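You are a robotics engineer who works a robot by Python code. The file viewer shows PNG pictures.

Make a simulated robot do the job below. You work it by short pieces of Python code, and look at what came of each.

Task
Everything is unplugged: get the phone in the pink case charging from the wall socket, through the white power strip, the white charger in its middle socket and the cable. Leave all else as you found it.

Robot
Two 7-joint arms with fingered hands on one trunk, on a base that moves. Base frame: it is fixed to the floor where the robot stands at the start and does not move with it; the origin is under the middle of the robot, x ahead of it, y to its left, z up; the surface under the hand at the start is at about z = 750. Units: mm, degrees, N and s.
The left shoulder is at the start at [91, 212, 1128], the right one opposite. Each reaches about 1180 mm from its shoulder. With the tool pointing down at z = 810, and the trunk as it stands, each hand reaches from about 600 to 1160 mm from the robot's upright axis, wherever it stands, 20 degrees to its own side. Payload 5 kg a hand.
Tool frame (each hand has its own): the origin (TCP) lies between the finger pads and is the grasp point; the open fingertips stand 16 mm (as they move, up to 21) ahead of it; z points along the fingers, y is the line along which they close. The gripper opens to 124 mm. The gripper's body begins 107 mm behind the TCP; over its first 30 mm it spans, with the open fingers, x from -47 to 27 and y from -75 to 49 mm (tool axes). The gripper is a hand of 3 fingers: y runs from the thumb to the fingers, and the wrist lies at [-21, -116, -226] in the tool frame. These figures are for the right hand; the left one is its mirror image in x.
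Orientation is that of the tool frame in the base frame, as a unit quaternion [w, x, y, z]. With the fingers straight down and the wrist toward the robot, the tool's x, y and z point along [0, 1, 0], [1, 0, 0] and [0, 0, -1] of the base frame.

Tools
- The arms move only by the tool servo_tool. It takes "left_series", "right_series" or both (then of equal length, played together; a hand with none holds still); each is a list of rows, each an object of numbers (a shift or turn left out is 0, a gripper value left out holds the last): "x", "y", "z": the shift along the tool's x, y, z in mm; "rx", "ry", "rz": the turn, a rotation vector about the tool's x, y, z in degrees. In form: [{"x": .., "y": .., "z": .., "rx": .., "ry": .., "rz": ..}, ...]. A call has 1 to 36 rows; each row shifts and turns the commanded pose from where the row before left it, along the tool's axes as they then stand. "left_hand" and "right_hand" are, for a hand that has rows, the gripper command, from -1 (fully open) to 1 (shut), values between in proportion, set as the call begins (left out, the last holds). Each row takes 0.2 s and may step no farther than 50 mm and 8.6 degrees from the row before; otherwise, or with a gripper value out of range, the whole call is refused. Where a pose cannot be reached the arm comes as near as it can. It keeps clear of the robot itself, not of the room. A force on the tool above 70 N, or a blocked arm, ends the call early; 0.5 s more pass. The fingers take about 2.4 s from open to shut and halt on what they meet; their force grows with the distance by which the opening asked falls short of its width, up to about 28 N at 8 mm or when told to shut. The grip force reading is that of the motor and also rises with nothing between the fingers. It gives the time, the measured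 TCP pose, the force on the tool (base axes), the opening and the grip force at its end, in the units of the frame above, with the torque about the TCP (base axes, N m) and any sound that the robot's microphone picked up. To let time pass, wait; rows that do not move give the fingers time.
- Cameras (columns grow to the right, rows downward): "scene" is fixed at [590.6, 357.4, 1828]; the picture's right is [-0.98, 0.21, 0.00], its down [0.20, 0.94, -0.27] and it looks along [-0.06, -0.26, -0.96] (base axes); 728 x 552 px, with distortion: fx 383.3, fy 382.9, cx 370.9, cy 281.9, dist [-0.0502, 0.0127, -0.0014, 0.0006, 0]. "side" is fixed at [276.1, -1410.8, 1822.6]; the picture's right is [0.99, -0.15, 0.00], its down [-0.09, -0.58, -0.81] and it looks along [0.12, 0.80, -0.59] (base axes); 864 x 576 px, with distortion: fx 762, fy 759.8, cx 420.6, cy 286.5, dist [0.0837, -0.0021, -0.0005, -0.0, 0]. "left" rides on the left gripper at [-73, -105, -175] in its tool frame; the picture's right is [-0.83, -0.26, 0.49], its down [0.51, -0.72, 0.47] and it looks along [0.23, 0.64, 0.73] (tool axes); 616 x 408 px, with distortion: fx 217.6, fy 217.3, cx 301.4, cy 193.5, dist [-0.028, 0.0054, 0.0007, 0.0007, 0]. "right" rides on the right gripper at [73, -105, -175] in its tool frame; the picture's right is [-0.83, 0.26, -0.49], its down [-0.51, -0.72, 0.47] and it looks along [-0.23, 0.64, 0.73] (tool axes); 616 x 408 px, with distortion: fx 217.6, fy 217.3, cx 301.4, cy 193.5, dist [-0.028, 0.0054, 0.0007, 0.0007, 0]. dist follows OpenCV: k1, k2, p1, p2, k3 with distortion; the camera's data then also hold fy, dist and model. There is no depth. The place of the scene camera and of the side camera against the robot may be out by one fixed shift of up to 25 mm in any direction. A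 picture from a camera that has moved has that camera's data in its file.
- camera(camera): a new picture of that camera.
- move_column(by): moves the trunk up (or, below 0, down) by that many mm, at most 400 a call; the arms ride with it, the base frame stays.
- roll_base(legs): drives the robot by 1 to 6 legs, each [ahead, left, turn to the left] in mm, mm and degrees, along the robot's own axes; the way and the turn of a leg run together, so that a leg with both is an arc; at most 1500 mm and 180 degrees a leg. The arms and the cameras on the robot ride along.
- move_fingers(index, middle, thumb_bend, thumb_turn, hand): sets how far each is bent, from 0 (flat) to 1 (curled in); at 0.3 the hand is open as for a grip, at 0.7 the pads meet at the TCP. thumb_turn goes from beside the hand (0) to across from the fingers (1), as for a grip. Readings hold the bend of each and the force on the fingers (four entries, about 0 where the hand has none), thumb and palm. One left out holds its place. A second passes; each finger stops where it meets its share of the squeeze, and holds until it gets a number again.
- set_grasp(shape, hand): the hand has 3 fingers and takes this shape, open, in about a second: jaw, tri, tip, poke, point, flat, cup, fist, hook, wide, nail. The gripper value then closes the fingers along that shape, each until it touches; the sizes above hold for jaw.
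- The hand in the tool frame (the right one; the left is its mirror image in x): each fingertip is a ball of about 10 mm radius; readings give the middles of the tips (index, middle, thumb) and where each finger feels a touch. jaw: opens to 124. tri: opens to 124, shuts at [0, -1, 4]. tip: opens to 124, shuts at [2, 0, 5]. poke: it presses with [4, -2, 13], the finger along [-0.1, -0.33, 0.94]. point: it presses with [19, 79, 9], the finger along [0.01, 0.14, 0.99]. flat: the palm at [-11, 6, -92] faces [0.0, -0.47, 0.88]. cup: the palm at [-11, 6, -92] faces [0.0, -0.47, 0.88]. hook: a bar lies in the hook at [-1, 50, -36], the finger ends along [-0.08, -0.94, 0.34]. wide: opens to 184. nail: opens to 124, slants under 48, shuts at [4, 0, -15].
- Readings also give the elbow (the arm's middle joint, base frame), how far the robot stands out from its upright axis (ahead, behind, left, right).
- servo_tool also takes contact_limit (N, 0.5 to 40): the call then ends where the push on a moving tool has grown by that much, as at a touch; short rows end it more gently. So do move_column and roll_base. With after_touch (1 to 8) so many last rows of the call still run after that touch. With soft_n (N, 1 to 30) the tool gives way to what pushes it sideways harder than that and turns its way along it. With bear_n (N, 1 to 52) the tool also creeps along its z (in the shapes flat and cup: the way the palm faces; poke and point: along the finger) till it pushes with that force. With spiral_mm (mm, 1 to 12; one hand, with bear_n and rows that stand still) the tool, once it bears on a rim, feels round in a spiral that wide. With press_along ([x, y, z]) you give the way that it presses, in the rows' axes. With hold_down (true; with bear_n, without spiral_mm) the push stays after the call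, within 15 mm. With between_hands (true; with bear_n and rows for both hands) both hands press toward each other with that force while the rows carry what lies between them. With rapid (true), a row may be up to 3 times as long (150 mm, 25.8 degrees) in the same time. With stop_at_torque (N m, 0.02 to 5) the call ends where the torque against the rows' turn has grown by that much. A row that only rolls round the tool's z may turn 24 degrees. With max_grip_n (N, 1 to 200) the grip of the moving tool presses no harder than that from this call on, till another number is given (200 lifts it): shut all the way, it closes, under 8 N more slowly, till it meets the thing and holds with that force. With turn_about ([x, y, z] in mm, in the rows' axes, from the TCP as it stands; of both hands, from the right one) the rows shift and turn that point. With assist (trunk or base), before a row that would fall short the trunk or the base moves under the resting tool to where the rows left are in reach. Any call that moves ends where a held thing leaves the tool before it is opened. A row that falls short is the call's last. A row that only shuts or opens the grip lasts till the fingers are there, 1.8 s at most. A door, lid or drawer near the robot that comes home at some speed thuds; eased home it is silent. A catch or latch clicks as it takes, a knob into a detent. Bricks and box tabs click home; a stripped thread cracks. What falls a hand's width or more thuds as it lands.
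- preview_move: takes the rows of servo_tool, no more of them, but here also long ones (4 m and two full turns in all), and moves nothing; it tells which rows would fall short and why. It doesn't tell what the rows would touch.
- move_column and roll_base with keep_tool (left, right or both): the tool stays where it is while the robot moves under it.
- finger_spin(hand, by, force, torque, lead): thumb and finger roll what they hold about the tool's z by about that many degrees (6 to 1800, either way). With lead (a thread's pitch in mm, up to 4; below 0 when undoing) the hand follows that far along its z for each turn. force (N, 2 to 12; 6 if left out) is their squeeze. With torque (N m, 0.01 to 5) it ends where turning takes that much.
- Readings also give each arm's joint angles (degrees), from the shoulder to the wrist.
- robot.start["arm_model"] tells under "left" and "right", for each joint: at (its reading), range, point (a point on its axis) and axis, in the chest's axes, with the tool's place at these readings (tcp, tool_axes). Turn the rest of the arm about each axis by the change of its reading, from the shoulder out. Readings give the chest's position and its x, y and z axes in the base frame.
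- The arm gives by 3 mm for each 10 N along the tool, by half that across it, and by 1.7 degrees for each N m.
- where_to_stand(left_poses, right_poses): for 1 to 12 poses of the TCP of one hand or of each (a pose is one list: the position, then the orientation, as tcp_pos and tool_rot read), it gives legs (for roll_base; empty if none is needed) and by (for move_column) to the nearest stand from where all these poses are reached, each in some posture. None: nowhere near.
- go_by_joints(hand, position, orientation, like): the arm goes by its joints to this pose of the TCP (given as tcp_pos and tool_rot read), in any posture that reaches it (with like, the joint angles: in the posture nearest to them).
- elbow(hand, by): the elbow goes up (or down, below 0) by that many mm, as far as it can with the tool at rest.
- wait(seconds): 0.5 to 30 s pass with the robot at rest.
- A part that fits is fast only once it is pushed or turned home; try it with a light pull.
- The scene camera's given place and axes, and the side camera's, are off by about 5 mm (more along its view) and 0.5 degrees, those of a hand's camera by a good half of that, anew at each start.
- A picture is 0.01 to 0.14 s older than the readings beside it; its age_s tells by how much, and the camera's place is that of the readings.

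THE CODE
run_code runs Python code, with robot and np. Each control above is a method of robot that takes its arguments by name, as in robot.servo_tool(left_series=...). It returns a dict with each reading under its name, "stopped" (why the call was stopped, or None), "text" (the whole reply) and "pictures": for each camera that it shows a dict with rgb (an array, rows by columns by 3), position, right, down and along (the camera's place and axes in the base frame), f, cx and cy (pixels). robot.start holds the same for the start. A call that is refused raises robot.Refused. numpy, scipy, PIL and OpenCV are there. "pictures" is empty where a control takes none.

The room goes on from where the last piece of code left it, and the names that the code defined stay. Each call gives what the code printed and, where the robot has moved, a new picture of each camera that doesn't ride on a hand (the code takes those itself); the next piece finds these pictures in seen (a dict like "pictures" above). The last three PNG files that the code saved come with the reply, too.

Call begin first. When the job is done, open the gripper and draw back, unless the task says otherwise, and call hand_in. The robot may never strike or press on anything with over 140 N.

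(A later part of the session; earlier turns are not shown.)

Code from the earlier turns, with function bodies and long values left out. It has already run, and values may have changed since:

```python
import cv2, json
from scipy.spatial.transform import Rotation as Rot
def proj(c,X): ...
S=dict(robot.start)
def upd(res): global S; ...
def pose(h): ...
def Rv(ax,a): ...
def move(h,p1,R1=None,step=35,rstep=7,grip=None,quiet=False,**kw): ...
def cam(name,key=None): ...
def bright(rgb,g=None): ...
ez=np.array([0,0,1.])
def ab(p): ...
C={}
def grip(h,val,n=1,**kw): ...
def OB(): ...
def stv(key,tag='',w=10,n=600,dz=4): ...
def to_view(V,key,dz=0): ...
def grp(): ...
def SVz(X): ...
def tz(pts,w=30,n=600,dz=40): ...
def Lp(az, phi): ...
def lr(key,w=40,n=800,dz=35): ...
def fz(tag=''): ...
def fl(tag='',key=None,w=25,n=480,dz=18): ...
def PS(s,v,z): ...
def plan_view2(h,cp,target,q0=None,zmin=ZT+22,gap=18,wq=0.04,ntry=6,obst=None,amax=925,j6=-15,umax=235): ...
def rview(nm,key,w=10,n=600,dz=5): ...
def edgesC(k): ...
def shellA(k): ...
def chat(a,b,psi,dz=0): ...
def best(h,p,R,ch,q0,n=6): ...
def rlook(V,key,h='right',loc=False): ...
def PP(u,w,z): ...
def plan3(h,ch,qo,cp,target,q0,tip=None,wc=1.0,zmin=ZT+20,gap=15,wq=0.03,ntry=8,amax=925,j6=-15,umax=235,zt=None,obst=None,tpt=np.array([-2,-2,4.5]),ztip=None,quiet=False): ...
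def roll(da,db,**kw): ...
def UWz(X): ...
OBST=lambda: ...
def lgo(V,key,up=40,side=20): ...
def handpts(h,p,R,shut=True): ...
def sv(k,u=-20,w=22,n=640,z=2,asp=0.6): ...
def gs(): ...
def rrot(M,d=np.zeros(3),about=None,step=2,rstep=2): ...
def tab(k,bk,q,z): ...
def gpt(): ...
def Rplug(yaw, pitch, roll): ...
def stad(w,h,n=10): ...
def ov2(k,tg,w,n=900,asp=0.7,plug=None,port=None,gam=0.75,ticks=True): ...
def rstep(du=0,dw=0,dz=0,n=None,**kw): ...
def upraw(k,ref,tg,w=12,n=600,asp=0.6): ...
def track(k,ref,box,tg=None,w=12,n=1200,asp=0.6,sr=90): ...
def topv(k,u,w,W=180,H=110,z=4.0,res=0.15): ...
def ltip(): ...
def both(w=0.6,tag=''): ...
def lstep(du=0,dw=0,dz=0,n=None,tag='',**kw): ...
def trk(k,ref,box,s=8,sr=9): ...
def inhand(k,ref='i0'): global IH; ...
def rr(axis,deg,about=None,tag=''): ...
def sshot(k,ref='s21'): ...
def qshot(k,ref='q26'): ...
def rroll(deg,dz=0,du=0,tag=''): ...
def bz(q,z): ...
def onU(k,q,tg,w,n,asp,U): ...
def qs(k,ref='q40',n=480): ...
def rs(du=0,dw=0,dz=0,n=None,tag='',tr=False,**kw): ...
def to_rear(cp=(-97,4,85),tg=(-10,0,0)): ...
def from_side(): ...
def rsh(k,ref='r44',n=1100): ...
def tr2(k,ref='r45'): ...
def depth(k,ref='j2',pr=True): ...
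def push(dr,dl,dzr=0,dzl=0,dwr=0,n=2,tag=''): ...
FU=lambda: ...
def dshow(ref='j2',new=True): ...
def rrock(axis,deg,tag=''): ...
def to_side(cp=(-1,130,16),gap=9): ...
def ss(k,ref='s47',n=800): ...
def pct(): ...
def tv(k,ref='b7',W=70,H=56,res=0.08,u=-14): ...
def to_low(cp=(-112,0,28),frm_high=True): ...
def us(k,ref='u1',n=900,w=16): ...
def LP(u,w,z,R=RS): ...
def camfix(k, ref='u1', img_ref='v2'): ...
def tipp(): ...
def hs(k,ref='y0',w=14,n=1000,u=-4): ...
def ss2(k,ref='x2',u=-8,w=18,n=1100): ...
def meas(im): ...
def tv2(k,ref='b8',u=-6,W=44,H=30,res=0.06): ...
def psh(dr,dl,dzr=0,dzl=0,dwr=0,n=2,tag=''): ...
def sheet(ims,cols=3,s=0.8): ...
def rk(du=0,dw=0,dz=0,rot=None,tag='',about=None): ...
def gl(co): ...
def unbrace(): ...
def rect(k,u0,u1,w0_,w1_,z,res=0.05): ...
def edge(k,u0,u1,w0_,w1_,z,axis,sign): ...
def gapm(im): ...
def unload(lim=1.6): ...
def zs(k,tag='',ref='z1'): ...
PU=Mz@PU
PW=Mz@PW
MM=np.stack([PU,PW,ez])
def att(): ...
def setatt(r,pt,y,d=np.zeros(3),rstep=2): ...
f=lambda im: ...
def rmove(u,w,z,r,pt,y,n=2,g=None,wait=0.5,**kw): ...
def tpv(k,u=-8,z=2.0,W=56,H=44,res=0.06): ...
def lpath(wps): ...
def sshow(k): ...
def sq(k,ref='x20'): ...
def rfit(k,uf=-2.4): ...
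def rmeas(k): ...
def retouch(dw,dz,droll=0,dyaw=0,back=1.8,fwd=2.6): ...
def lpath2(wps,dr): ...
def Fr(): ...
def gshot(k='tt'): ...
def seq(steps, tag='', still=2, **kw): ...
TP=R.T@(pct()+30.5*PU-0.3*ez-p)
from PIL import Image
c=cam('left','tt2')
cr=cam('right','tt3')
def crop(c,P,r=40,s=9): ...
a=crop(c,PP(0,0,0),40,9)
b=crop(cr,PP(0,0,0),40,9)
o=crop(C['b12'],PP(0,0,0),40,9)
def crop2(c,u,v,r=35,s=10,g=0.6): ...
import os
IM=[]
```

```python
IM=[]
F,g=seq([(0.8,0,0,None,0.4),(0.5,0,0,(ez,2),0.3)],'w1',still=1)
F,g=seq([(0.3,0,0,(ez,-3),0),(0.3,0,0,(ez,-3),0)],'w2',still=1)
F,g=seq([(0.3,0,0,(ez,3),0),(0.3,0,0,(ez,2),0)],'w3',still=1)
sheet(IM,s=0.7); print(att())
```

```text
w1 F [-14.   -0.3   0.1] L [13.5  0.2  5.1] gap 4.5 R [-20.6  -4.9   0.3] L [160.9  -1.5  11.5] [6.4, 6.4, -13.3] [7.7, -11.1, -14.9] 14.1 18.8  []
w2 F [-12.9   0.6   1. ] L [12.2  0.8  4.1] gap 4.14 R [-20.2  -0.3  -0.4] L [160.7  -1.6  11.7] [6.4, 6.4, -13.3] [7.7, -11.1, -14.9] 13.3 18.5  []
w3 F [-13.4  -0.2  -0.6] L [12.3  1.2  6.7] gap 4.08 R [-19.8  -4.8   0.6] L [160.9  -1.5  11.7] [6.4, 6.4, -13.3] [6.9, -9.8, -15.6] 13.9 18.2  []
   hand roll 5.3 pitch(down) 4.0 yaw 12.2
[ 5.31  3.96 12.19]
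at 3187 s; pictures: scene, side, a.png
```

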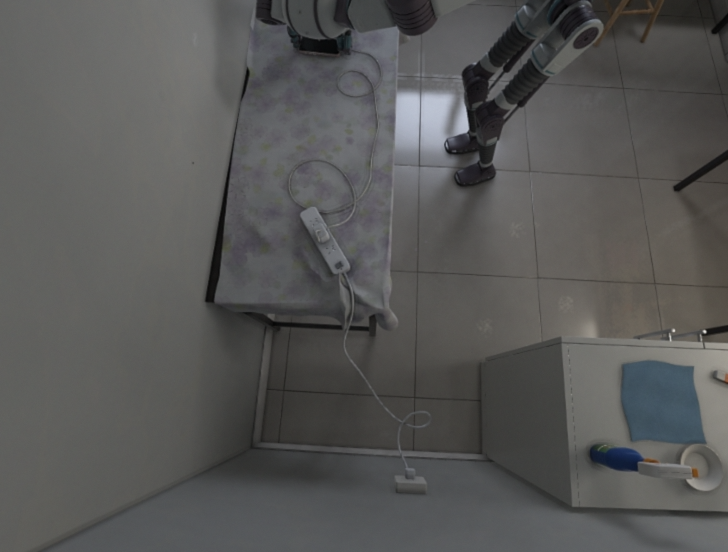

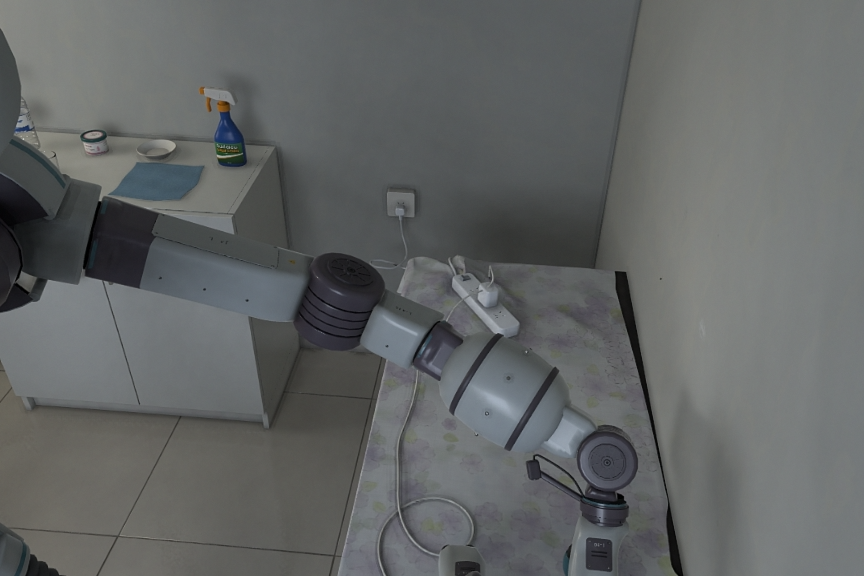

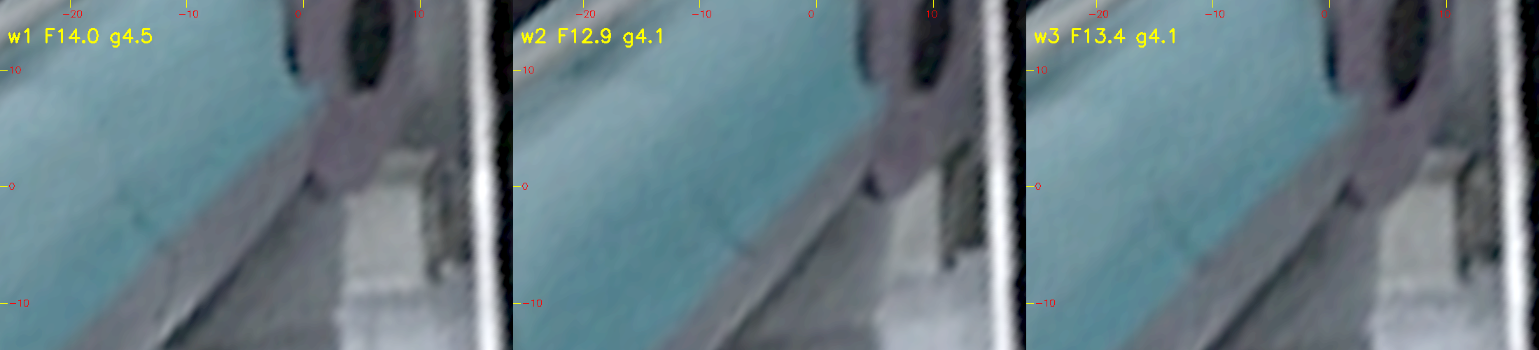

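```python
def seq(steps,tag='',still=2,**kw):
    p,R=pose('right'); Rl=pose('left')[1]; rr=[]; ll=[]; Rc_=R.copy()
    for st in steps:
        du,dw,dz,rot,dl=st[:5]; dzl=st[5] if len(st)>5 else 0.
        M=np.eye(3) if rot is None else Rv(*rot); gq=Rc_@TP; d=du*PU+dw*PW+dz*ez+gq-M@gq
        v=Rc_.T@d; rv=np.degrees(Rot.from_matrix(Rc_.T@M@Rc_).as_rotvec()); rr.append(dict(zip(['x','y','z','rx','ry','rz'],map(float,np.r_[v,rv])))); Rc_=M@Rc_
        ll.append(dict(zip('xyz',map(float,Rl.T@(-dl*PU+dzl*ez)))))
    rr+=[{'x':0.}]*still; ll+=[{'x':0.}]*still
    upd(robot.servo_tool(right_series=rr,left_series=ll,**kw)); im=gshot(); gp_=gapm(im); F=MM@np.array(S['right_ft_force']); Fl=MM@np.array(S['left_ft_force'])
    cv2.putText(im,'%s F%.1f g%.1f'%(tag,-F[0],gp_),(10,60),0,0.9,(255,255,0),2); IM.append(im)
    print(tag,'F',F.round(1),'L',Fl.round(1),'gap',gp_,'R',UWz(pct()),'L',UWz(ltip()),S['right_fingertips'][0],S['right_fingertips'][2],S['right_finger forces'][0],S['right_finger forces'][4],S['stopped'] or '',[l for l in S['text'].split('\n') if 'sound' in l or 'heard' in l]); return -F[0],gp_
IM=[]
F,g=seq([(0,0,0,None,-0.3,-1.2),(0,0,0,(ez,-2),-0.2,-1.2)],'d',still=1)
F,g=seq([(0.3,0,0,(PW,3),0),(0.3,0,0,(PW,-3),0),(0,0,0,(PW,-3),0),(0.3,0,0,(PW,3),0)],'p',still=1)
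F,g=seq([(0.3,0,0,(ez,-4),0),(0.3,0,0,(ez,4),0),(0,0,0,(ez,3),0),(0.3,0,0,(ez,-3),0)],'y',still=1)
sheet(IM,s=0.7); print(att())
```

```text
d F [-13.1   1.    0.3] L [12.2  0.6  8.5] gap 4.02 R [-20.2  -4.    0.3] L [160.9  -1.7  11.3] [6.4, 6.4, -13.3] [6.5, -11.2, -15.1] 13.9 17.6  []
p F [-14.5  -0.7  -0.4] L [12.3  1.2  8.9] gap 3.72 R [-20.1  -2.8   1.2] L [161.   -1.6  11.6] [6.4, 6.4, -13.3] [6.5, -11.2, -15.1] 15.1 18.4  []
y F [-15.6  -0.2   0.1] L [12.9  0.7  8.8] gap 3.6 R [-19.6  -2.3   0.5] L [161.   -1.8  11.9] [6.4, 6.4, -13.3] [6.5, -11.2, -15.1] 15.9 18.4  []
   hand roll 5.1 pitch(down) 4.2 yaw 10.4
[ 5.05  4.15 10.43]
at 3193 s; pictures: scene, side, a.png
```

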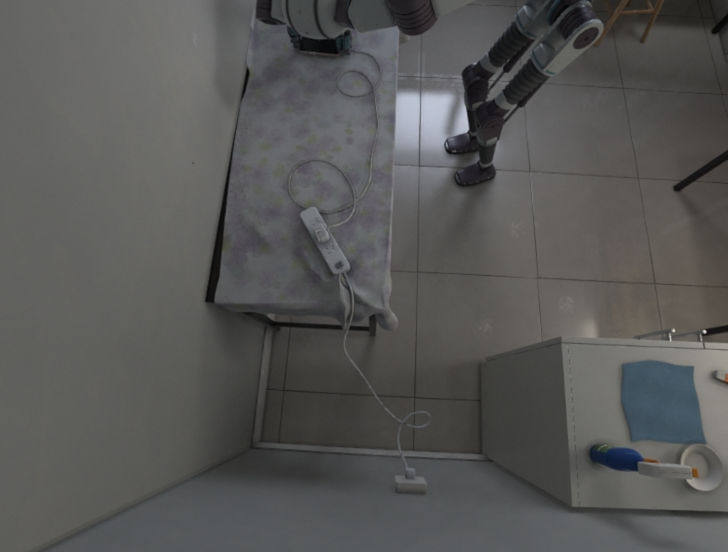

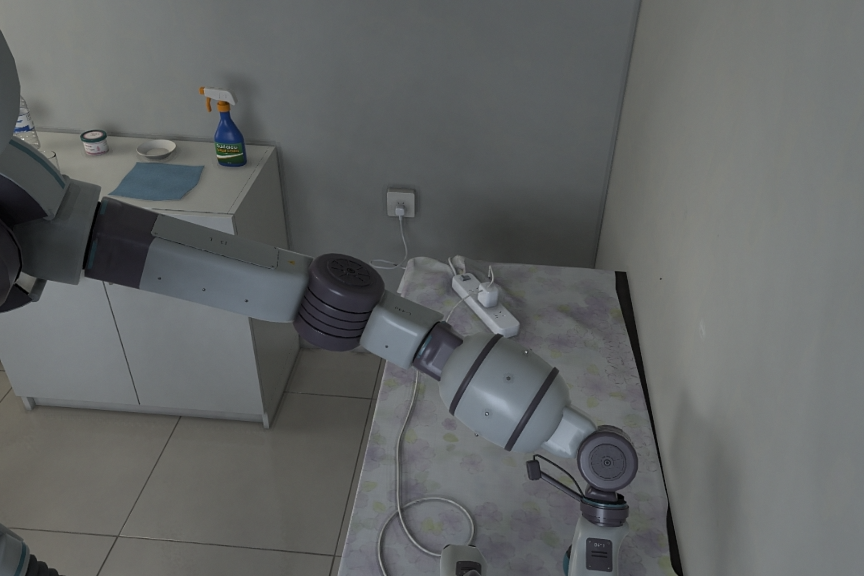

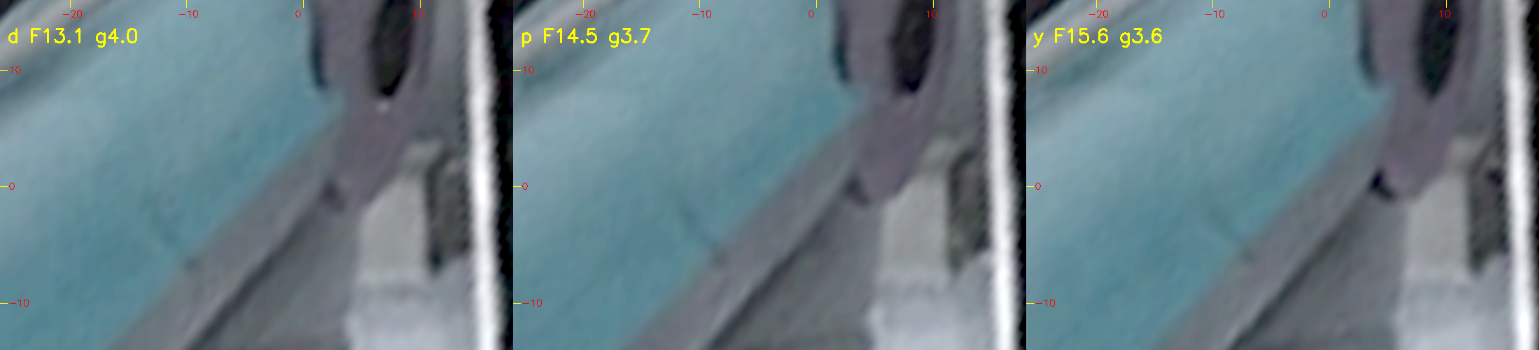

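```python
IM=[]
F,g=seq([(0.3,0,0,(PW,4),0,-0.5),(0.2,0,0,(PW,-4),0,-0.5),(0,0,0,(PW,-4),0),(0.3,0,0,(PW,4),0)],'p',still=1)
F,g=seq([(0.2,0,0,(ez,-5),0),(0.2,0,0,(ez,5),0),(0,0,0,(ez,4),0),(0.2,0,0,(ez,-4),0)],'y',still=1)
F,g=seq([(0.2,0,0,(PW,4),0),(0.2,0,0,(PW,-4),0),(0,0,0,(PW,-4),0),(0.2,0,0,(PW,4),0)],'p',still=1)
sheet(IM,s=0.7); print(att())
```

```text
p F [-15.6  -0.2   1.1] L [12.1 -0.  11.1] gap 3.18 R [-17.8  -2.4   0. ] L [161.3  -1.5  11.9] [6.4, 6.4, -13.3] [6.5, -11.2, -15.1] 15.8 19.2  []
y F [-14.6  -0.6   0.2] L [13.2  0.1 10.1] gap 3.06 R [-17.8  -2.7   0.1] L [161.1  -1.6  12. ] [6.4, 6.4, -13.3] [6.5, -11.2, -15.1] 15.6 18.4  []
p F [-14.2  -1.3   0.9] L [12.7  0.3 11.2] gap 2.4 R [-17.   -3.5   0.7] L [160.8  -2.3  10.3] [6.2, 7.8, -12.4] [6.5, -11.2, -15.1] 17.3 18.8  []
   hand roll 5.1 pitch(down) 3.8 yaw 10.2
[ 5.1   3.81 10.21]
at 3197 s; pictures: scene, side, a.png
```

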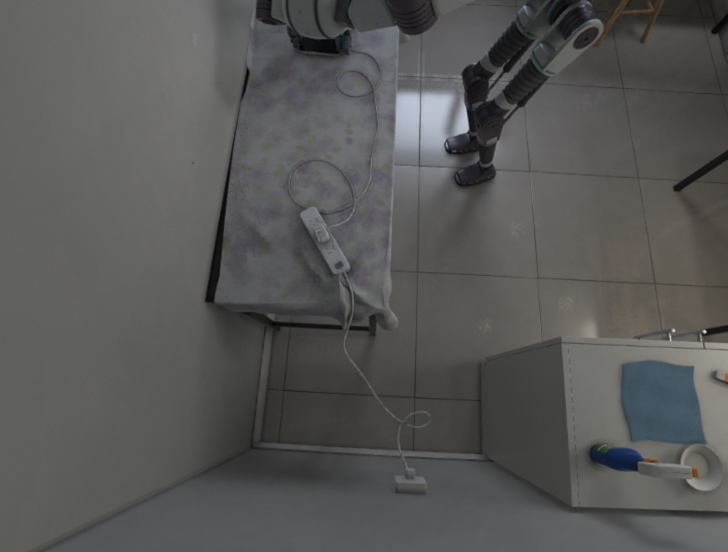

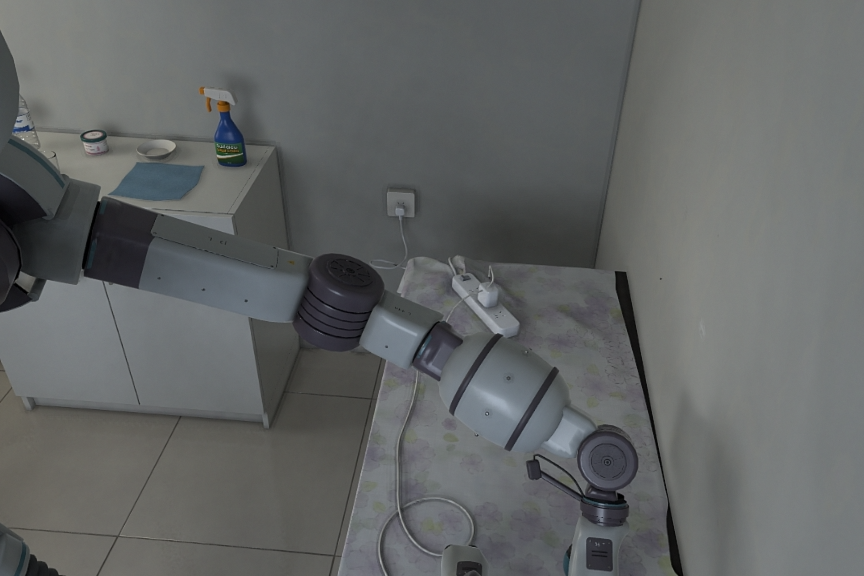

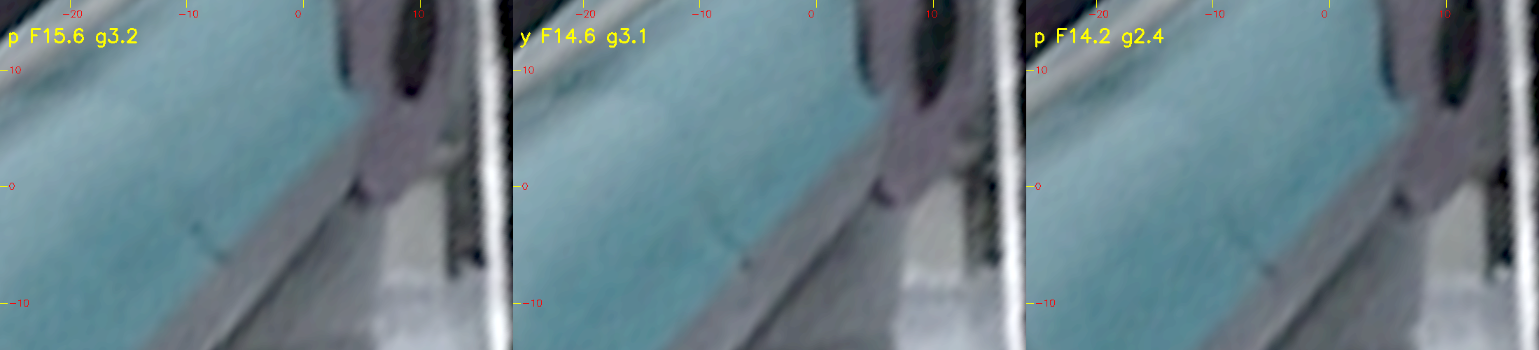

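```python
IM=[]
for i in range(3):
    F,g=seq([(0.3,0,0,(PW,4),0),(0.2,0,0,(PW,-4),0),(0,0,0,(PW,-4),0),(0.3,0,0,(PW,4),0)],'p',still=1)
    if F>17.5: break
sheet(IM,s=0.7); print(att())
```

```text
p F [-14.8  -0.8   2.5] L [12.4 -0.2 10.7] gap 1.32 R [-15.3  -3.3  -0.3] L [160.9  -2.4  10.3] [6.2, 7.8, -12.4] [6.5, -11.2, -15.1] 17.1 20.1  []
p F [-14.1  -0.1   0.8] L [12.8 -0.3 11.1] gap 0.96 R [-15.   -3.7  -0.6] L [160.9  -2.4  10.3] [6.2, 7.8, -12.4] [6.2, -10.7, -14.7] 17.9 18.8  ['heard: snap']
p F [-15.8  -0.8   1.8] L [13.   0.3 10.9] gap 1.08 R [-13.7  -2.9   0.6] L [161.2  -2.3  10.4] [6.2, 7.8, -12.4] [5.8, -9.5, -14.4] 18.8 18.1  []
   hand roll 5.2 pitch(down) 4.1 yaw 10.6
[ 5.18  4.05 10.57]
at 3201 s; pictures: scene, side, a.png
```

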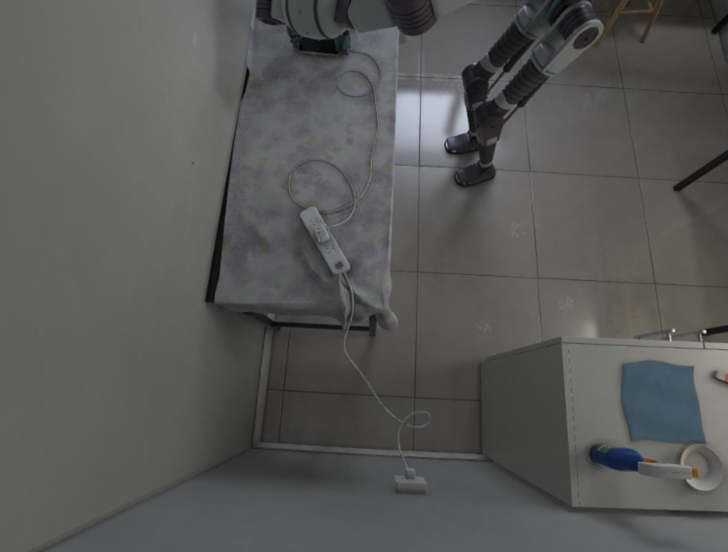

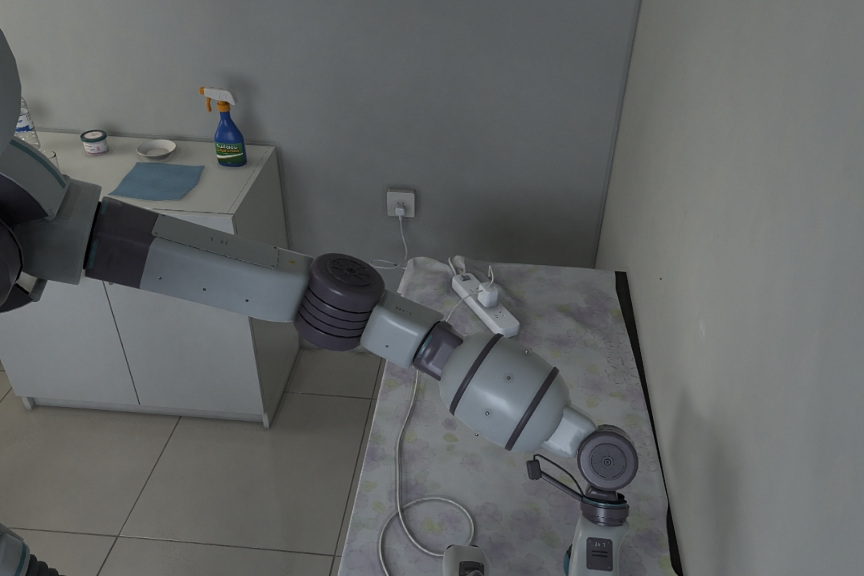

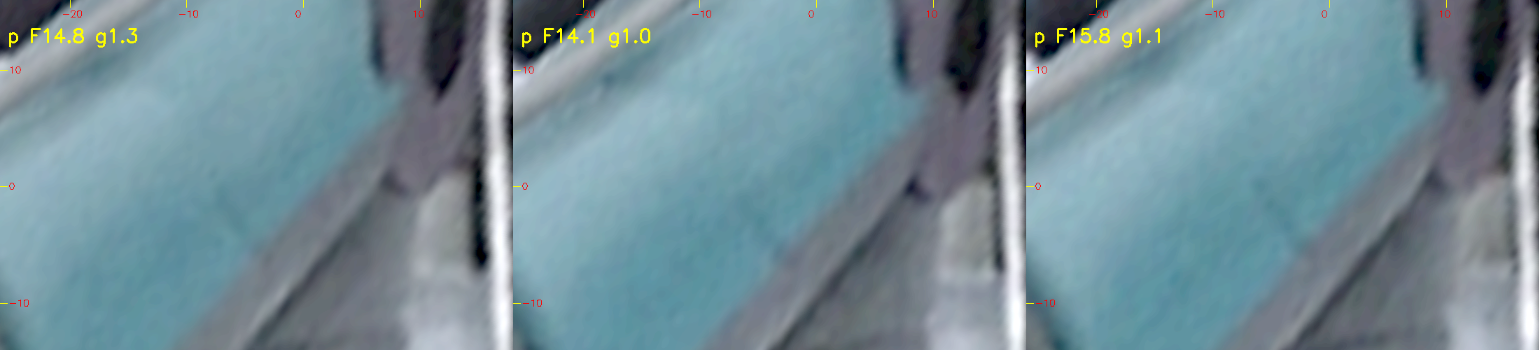

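```python
IM=[]
F,g=seq([(0.2,0,0,(PW,2),0),(0,0,0,(PW,-2),0),(0,0,0,(PW,-2),0),(0,0,0,(PW,2),0)],'p',still=1)
F,g=seq([(-1.5,0,0,None,-0.8,0.8),(-1.5,0,0,None,-0.8,0.8)],'u1',still=1)
F,g=seq([(-1.5,0,0,None,-0.8,0.8),(-1.5,0,0,None,-0.8,0.8)],'u2',still=1)
sheet(IM,s=0.7); print(att())
```

```text
p F [-15.8  -0.4  -0.4] L [13.4 -0.2 10.8] gap 8.04 R [-13.7  -3.4   0.8] L [161.   -2.3  10.4] [6.2, 7.8, -12.4] [5.8, -9.5, -14.4] 19.1 16.5  []
u1 F [-8.6 -0.3  1.1] L [ 8.  -0.5  9.5] gap 8.34 R [-13.8  -3.    1.2] L [161.4  -2.5  10.4] [6.2, 7.8, -12.4] [5.8, -9.5, -14.4] 14.8 16.2  []
u2 F [-2.9 -0.5  1.1] L [ 4.6 -1.   7.1] gap 0.78 R [-16.5  -3.7   1.2] L [162.6  -2.5  11.6] [6.2, 7.8, -12.4] [5.0, -10.4, -14.7] 10.5 15.9  []
   hand roll 5.0 pitch(down) 4.0 yaw 10.2
[ 4.95  4.02 10.21]
at 3204 s; pictures: scene, side, a.png
```

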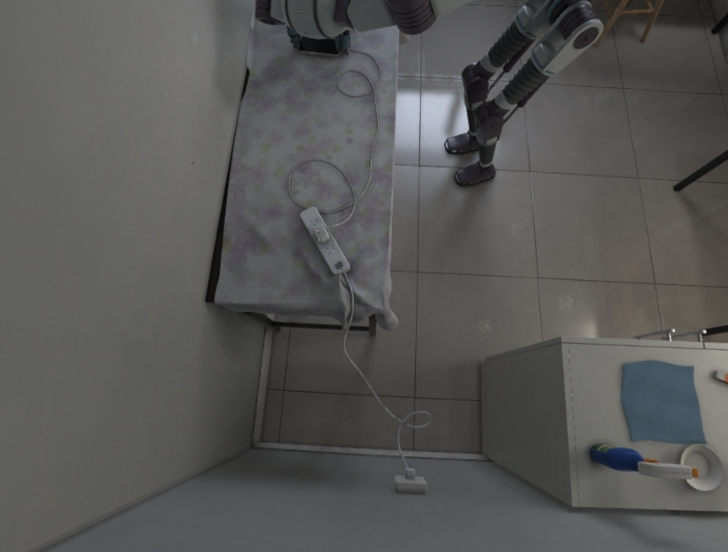

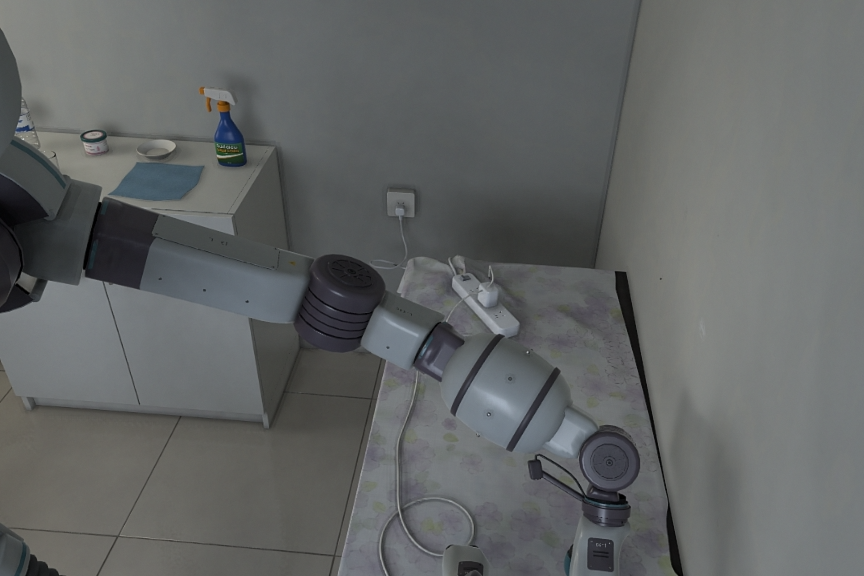

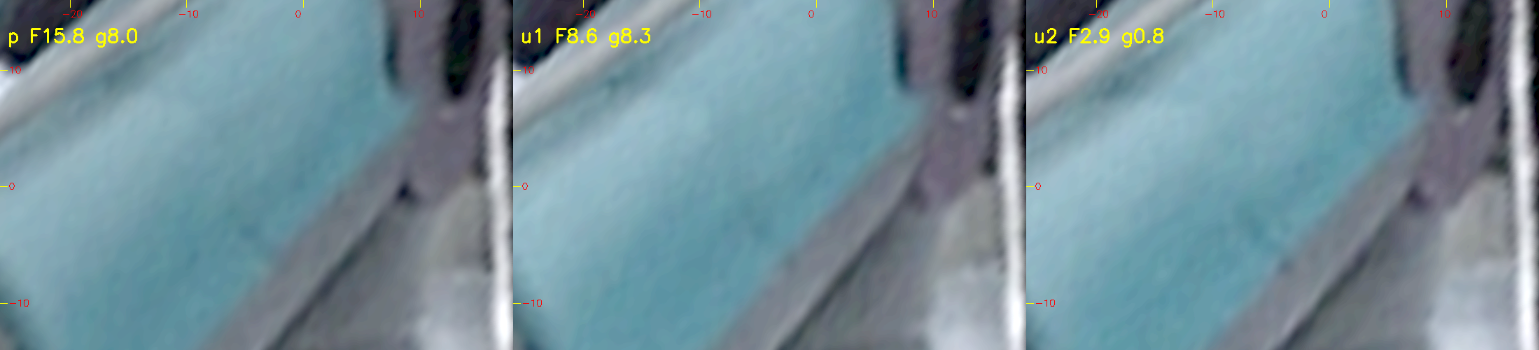

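```python
IM=[]
F,g=seq([(-1.2,0,0,None,-0.5,0.3),(-1.2,0,0,None,-0.5,0.3)],'u3',still=2)
if F>-1.2: F,g=seq([(-0.7,0,0,None,0,0),(-0.7,0,0,None,0,0)],'pull',still=2)
sheet(IM,s=0.7); print(att())
```

```text
u3 F [-1.6  0.2  0. ] L [1.9 0.1 6.5] gap 3.06 R [-16.4  -3.5   0.9] L [161.9  -2.3  11. ] [6.2, 7.8, -12.4] [3.9, -11.1, -15.3] 9.6 15.6  []
pull F [ 0.8 -0.6  1.2] L [ 0.1 -0.1  6. ] gap 0.78 R [-18.7  -4.3   0.6] L [161.6  -2.4  10.7] [6.2, 7.8, -12.4] [3.9, -11.1, -15.3] 9.4 13.9  []
   hand roll 5.1 pitch(down) 4.2 yaw 10.2
[ 5.05  4.15 10.21]
at 3206 s; pictures: scene, side, a.png
```

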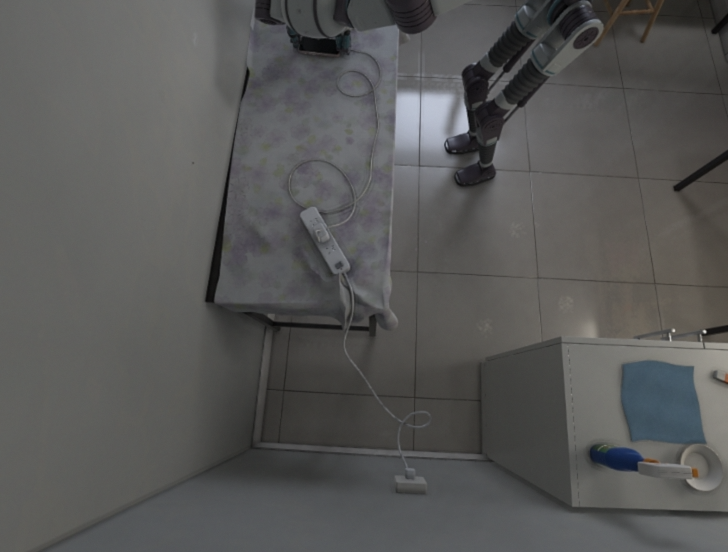

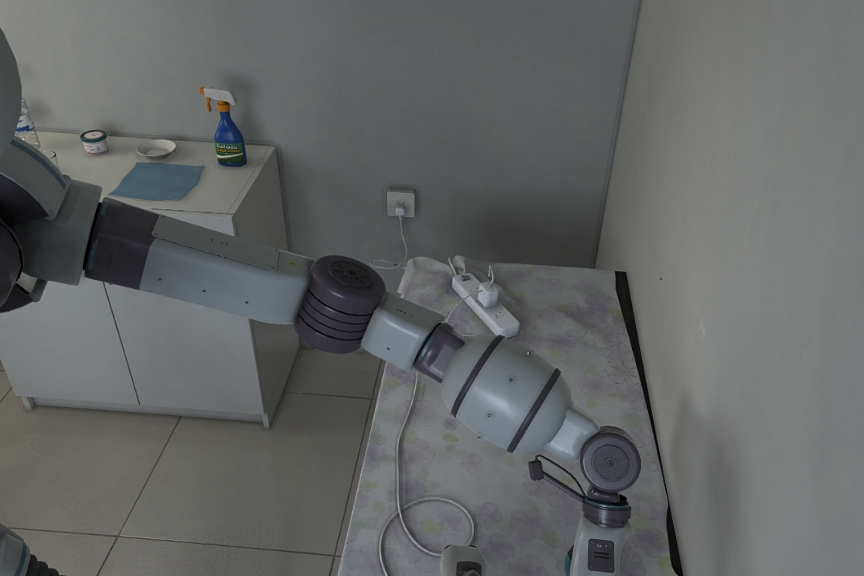

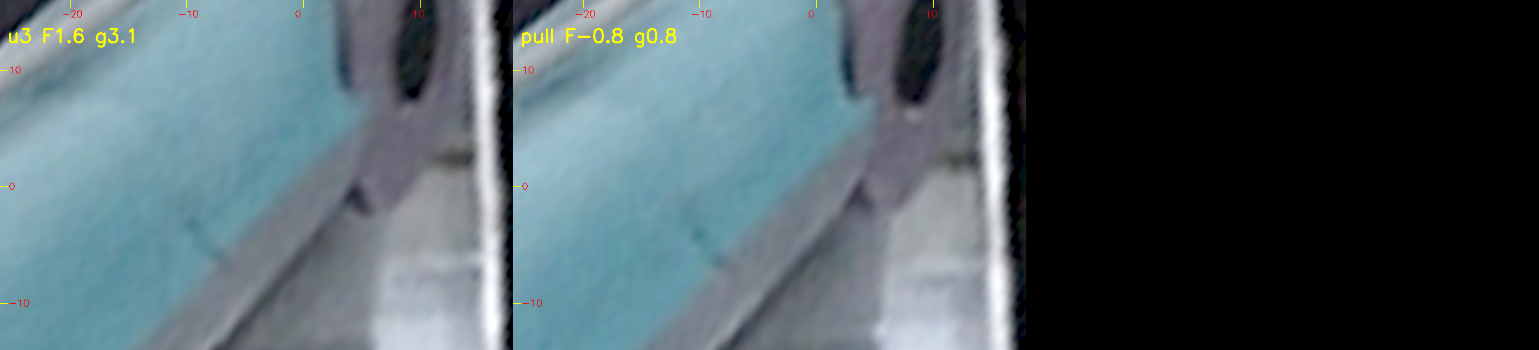

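```python
IM=[]
F,g=seq([(-1.0,0,0,None,0,0),(-1.0,0,0,None,0,0)],'pull2',still=2)
sheet(IM,s=0.7)
```

```text
pull2 F [-0.2 -0.4  0.7] L [1.1 0.4 1.5] gap 3.0 R [-21.3  -4.8   0.9] L [161.5  -2.2   7.5] [6.8, 7.6, -13.5] [4.6, -10.5, -14.9] 8.3 12.0  []
at 3210 s; pictures: scene, side, a.png
```

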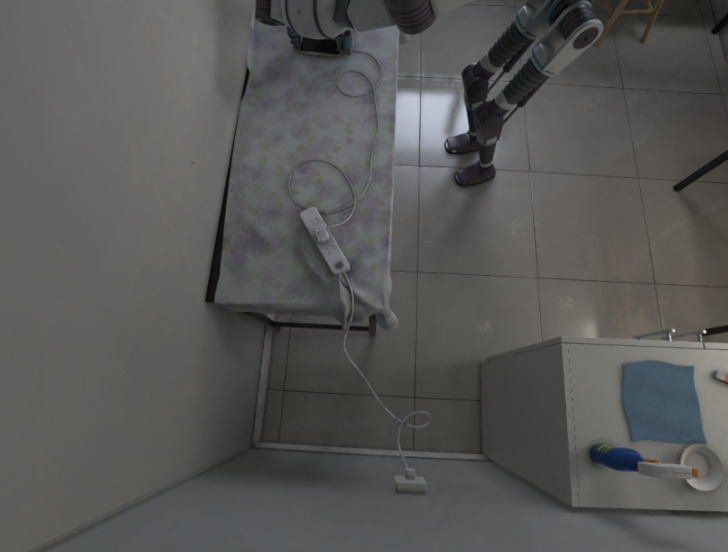

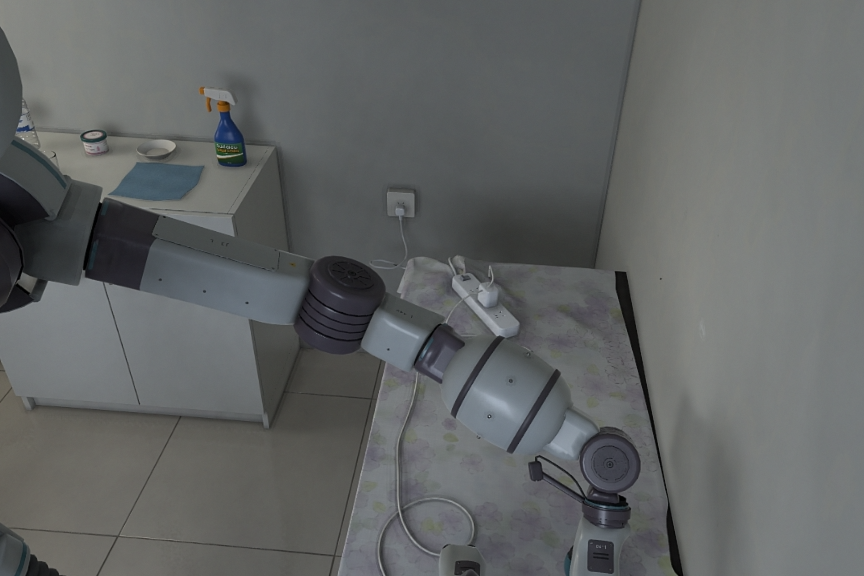

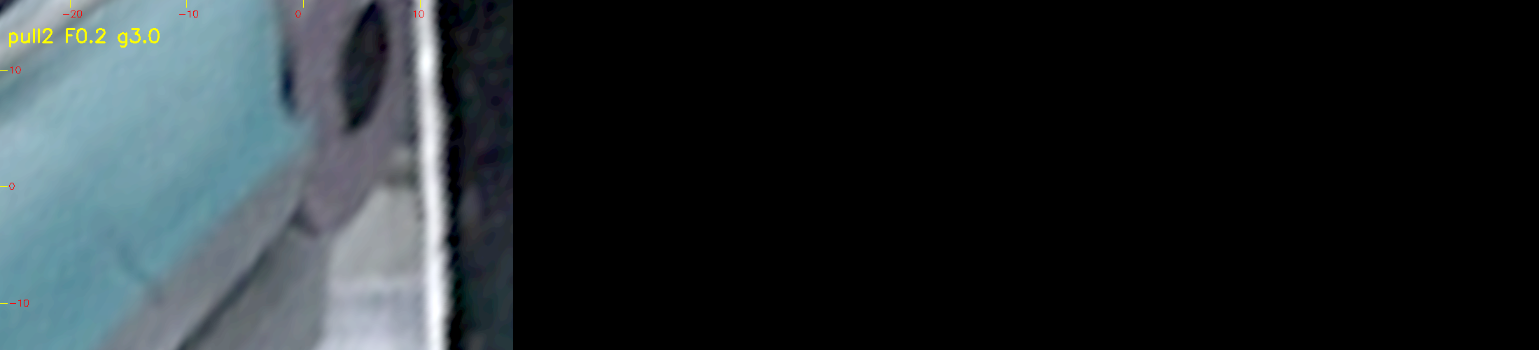

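```python
p,R=pose('left'); lpath2([(p+4*PU+2*ez,R,3,5),(p+10*PU+14*ez,R,8,5)],np.zeros(3))
grip('right',0.73,2); print(S['right_width'],S['right_fingertips'],MM@S['right_ft_force'])
p,R=pose('right'); move('right',p+12*ez,R,step=4,quiet=True); print(MM@S['right_ft_force'],S['right_finger forces'])
pl,Rl=pose('left'); lpath2([(pl+40*ez,Rl,10,5)],45*ez)
c=cam('left','e1_'); cr=cam('right','e2_')
Image.fromarray(np.hstack([c['rgb'],cr['rgb']])).save('b.png')
Image.fromarray(np.hstack([crop(c,PP(0,0,0),40,9),crop(cr,PP(0,0,0),40,9)])).save('c.png')
```

```text
rows 4 L [172.3  -1.8  21.4] [-0.5  0.1 -0.1] R [-21.5  -4.8   0.6] [-0.3 -0.4  0.4] None
16.6 [[5.2, 18.4, -13.7], [-12.3, -3.9, -56.7], [2.2, -19.0, -16.8]] [-0.75  0.23  0.4 ]
[-0.32 -0.02 -0.7 ] [0.0, 0.1, 0.0, 0.0, 0.0, 0.0]
rows 4 L [172.1  -1.7  61.9] [-0.4 -0.2 -0.3] R [-20.9  -2.   58.4] [ 0.2 -0.2 -0.1] None
at 3217 s; pictures: scene, side, b.png, c.png
```

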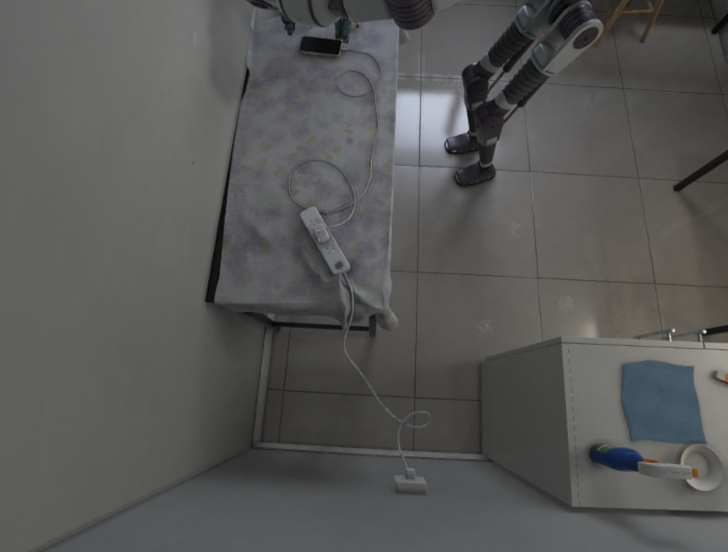

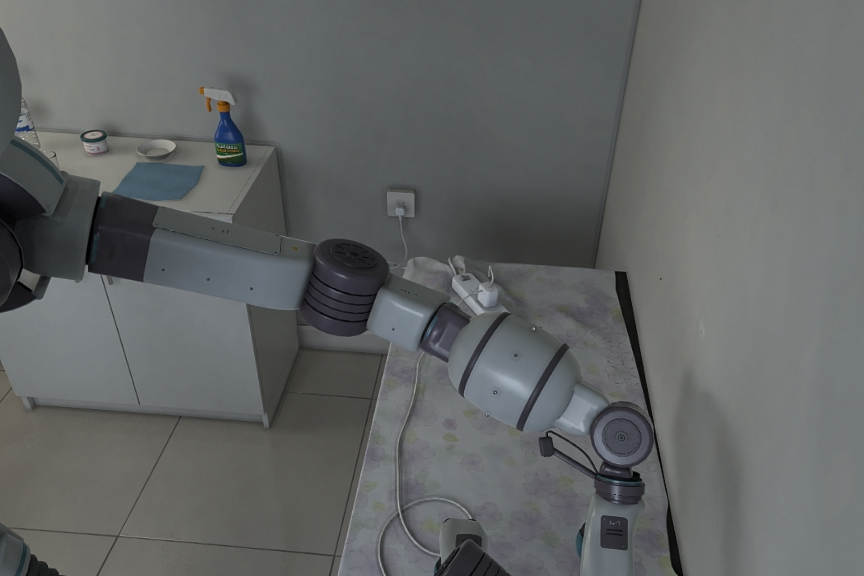

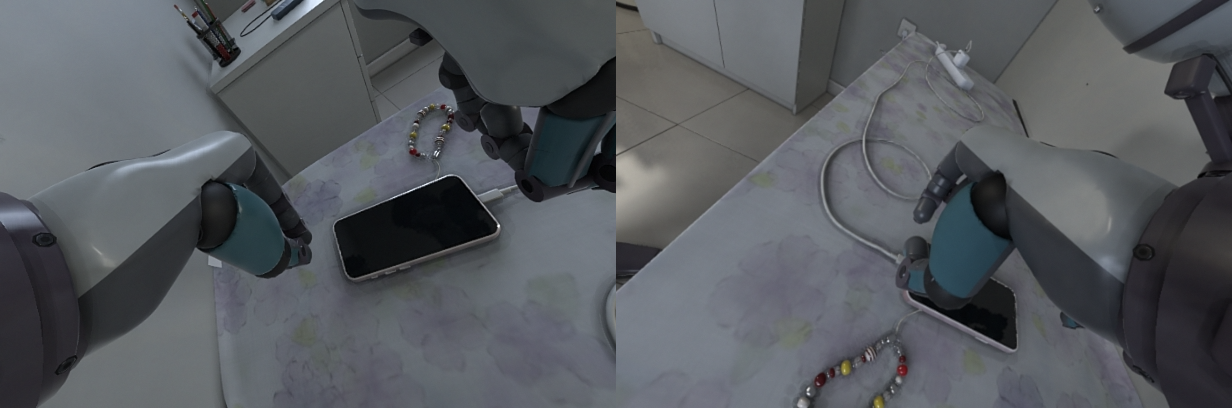

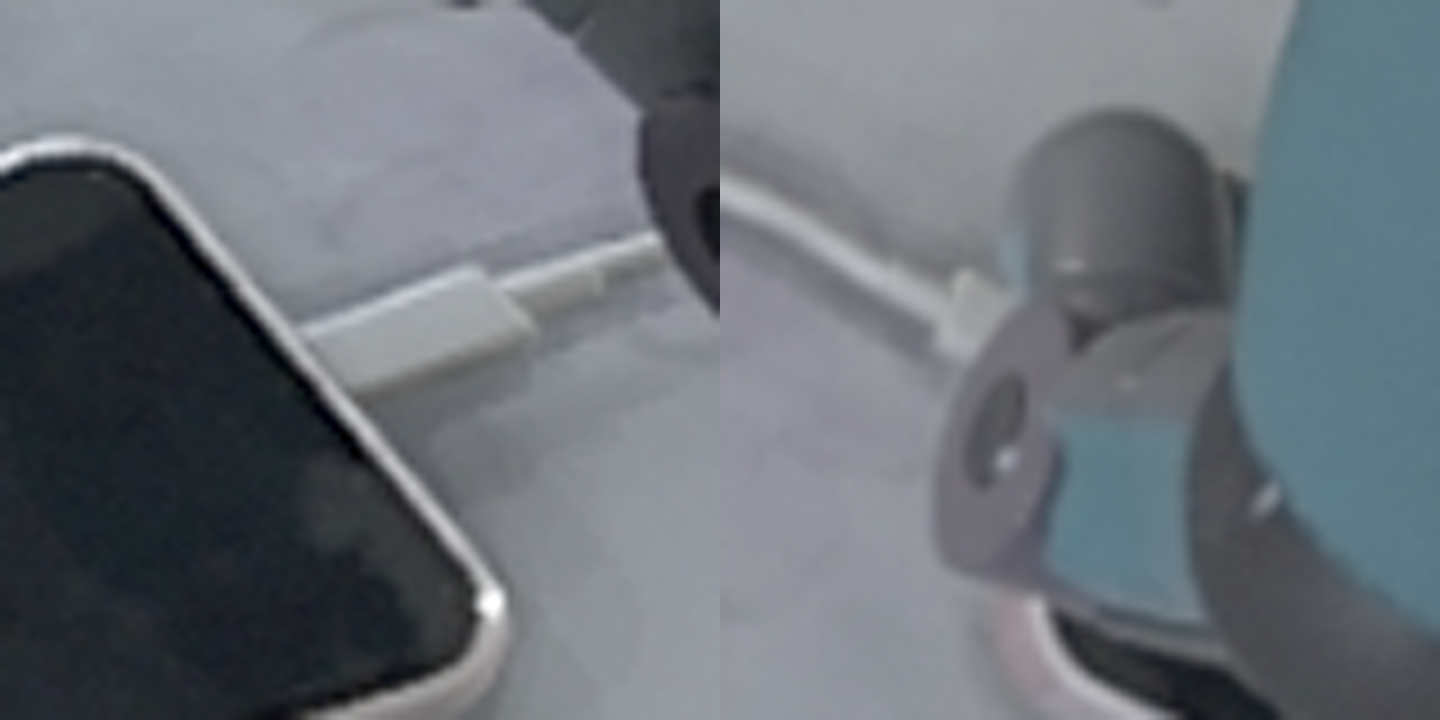

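```python
print(S['robot x, y, heading'])
for h in ('left','right'):
    p,R=pose(h); print(h,ab(p).round(1),R.round(2).tolist(),S[h+'_joints'] if h+'_joints' in S else '')
print([k for k in S.keys()])
print([k for k in C.keys()][:60])
print(list(robot.start['pictures'].keys()) if 'pictures' in robot.start else robot.start.keys())
```

```text
[-207.0, -693.5, -0.3]
left [ 780.9 -686.7  823.2] [[0.97, -0.26, -0.02], [-0.26, -0.97, -0.01], [-0.02, 0.01, -1.0]] 
right [ 589.5 -663.1  807. ] [[-0.95, 0.31, -0.04], [0.3, 0.95, 0.11], [0.07, 0.09, -0.99]] 
['stopped', 'text', 'clock', 'left_tcp_pos', 'left_tool_rot', 'left_ft_force', 'left_moment', 'left_width', 'left_gripper_force', 'left_shape', 'left_bend', 'left_finger forces', 'left_fingertips', 'left_joint angles', 'left_elbow', 'right_tcp_pos', 'right_tool_rot', 'right_ft_force', 'right_moment', 'right_width', 'right_gripper_force', 'right_shape', 'right_bend', 'right_finger forces', 'right_fingertips', 'right_joint angles', 'right_elbow', 'trunk travel left (down, up)', 'robot x, y, heading', 'stands out', 'chest position', 'chest axes', 'pictures', 'arm_model', "left joints allow a turn about the tool's z of", "right joints allow a turn about the tool's z of", 'left_mean force', 'right_mean force', 'right_touch', 'left_touch', 'the left tool went since the first touch', 'stopped in row 4 (left hand)', 'stopped in row 6 (left hand)', 'heard', 'stopped in row 5 (right hand)', 'the right tool went since the first touch', 'stopped in row 7 (right hand)', 'stopped in row 4 (right hand)', 'stopped in row 12 (right hand)', 'stopped in row 11 (left hand)', 'stopped in row 2 (left hand)', 'stopped in row 5 (left hand)', 'right hand out of reach, approached as far as the arm can', 'stopped in row 9 (right hand)', 'stopped in row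 6 (right hand)', 'left hand out of reach, approached as far as the arm can', 'stopped in row 10 (right hand)', 'stopped in row 9 (left hand)', 'left_still pressing with', 'stopped in row 3 (left hand)', 'stopped in row 3 (right hand)', 'stopped in row 8 (left hand)']
['L1', 'L2', 'L3', 'L4', 'L5', 'L6', 'L7', 'R1', 'R2', 'R3', 'R4', 'R5', 'R6', 'R7', 'R8', 'R9', 'R10', 'R11', 'W1', 'W2', 'W3', 'W4', 'W5', 'W6', 'A1', 'A2', 'A3', 'A4', 'H1', 'H2', 'H3', 'H4', 'H5', 'H6', 'H7', 'H8', 'H9', 'H10', 'H11', 'H12', 'H13', 'H14', 'H15', 'H16', 'H17', 'H18', 'W7', 'W8', 'W9', 'W10', 'tmp', 'W11', 'W12', 'W13', 'W14', 'W15', 'W16', 'W17', 'W18', 'W19']
['scene', 'right', 'left', 'side']
at 3217 s; pictures: none, as the robot has not moved
```

```python
sc=dict(seen['scene']); s0=dict(robot.start['pictures']['scene'])
print({k:v for k,v in sc.items() if k!='rgb'})
def cropr(im,u0,v0,u1,v1,s=5,g=0.7):
    x=(255*(im[v0:v1,u0:u1]/255.)**g).astype(np.uint8); x=np.ascontiguousarray(cv2.resize(x,None,fx=s,fy=s,interpolation=cv2.INTER_CUBIC))
    for u in range((u0+19)//20*20,u1,20): cv2.line(x,(int((u-u0+.5)*s),0),(int((u-u0+.5)*s),8),(255,0,0),1); cv2.putText(x,str(u),(int((u-u0)*s)-12,20),0,0.4,(255,0,0),1)
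    for v in range((v0+19)//20*20,v1,20): cv2.line(x,(0,int((v-v0+.5)*s)),(8,int((v-v0+.5)*s)),(255,0,0),1); cv2.putText(x,str(v),(10,int((v-v0+.5)*s)+4),0,0.4,(255,0,0),1)
    return x
Image.fromarray(np.hstack([cropr(s0['rgb'],230,150,410,350,4),cropr(sc['rgb'],230,150,410,350,4)])).save('c.png')
Image.fromarray(np.hstack([s0['rgb'],sc['rgb']])).save('b.png')
```

```text
{'position': array([ 590.6,  357.4, 1828. ]), 'right': array([-0.98,  0.21,  0.  ]), 'down': array([ 0.2 ,  0.94, -0.27]), 'along': array([-0.06, -0.26, -0.96]), 'f': 383.3, 'cx': 370.9, 'cy': 281.9, 'fy': 382.9, 'dist': array([-0.05,  0.01, -0.  ,  0.  ,  0.  ]), 'model': 'radial', 'age_s': 0.04}
at 3217 s; pictures: c.png, b.png
```

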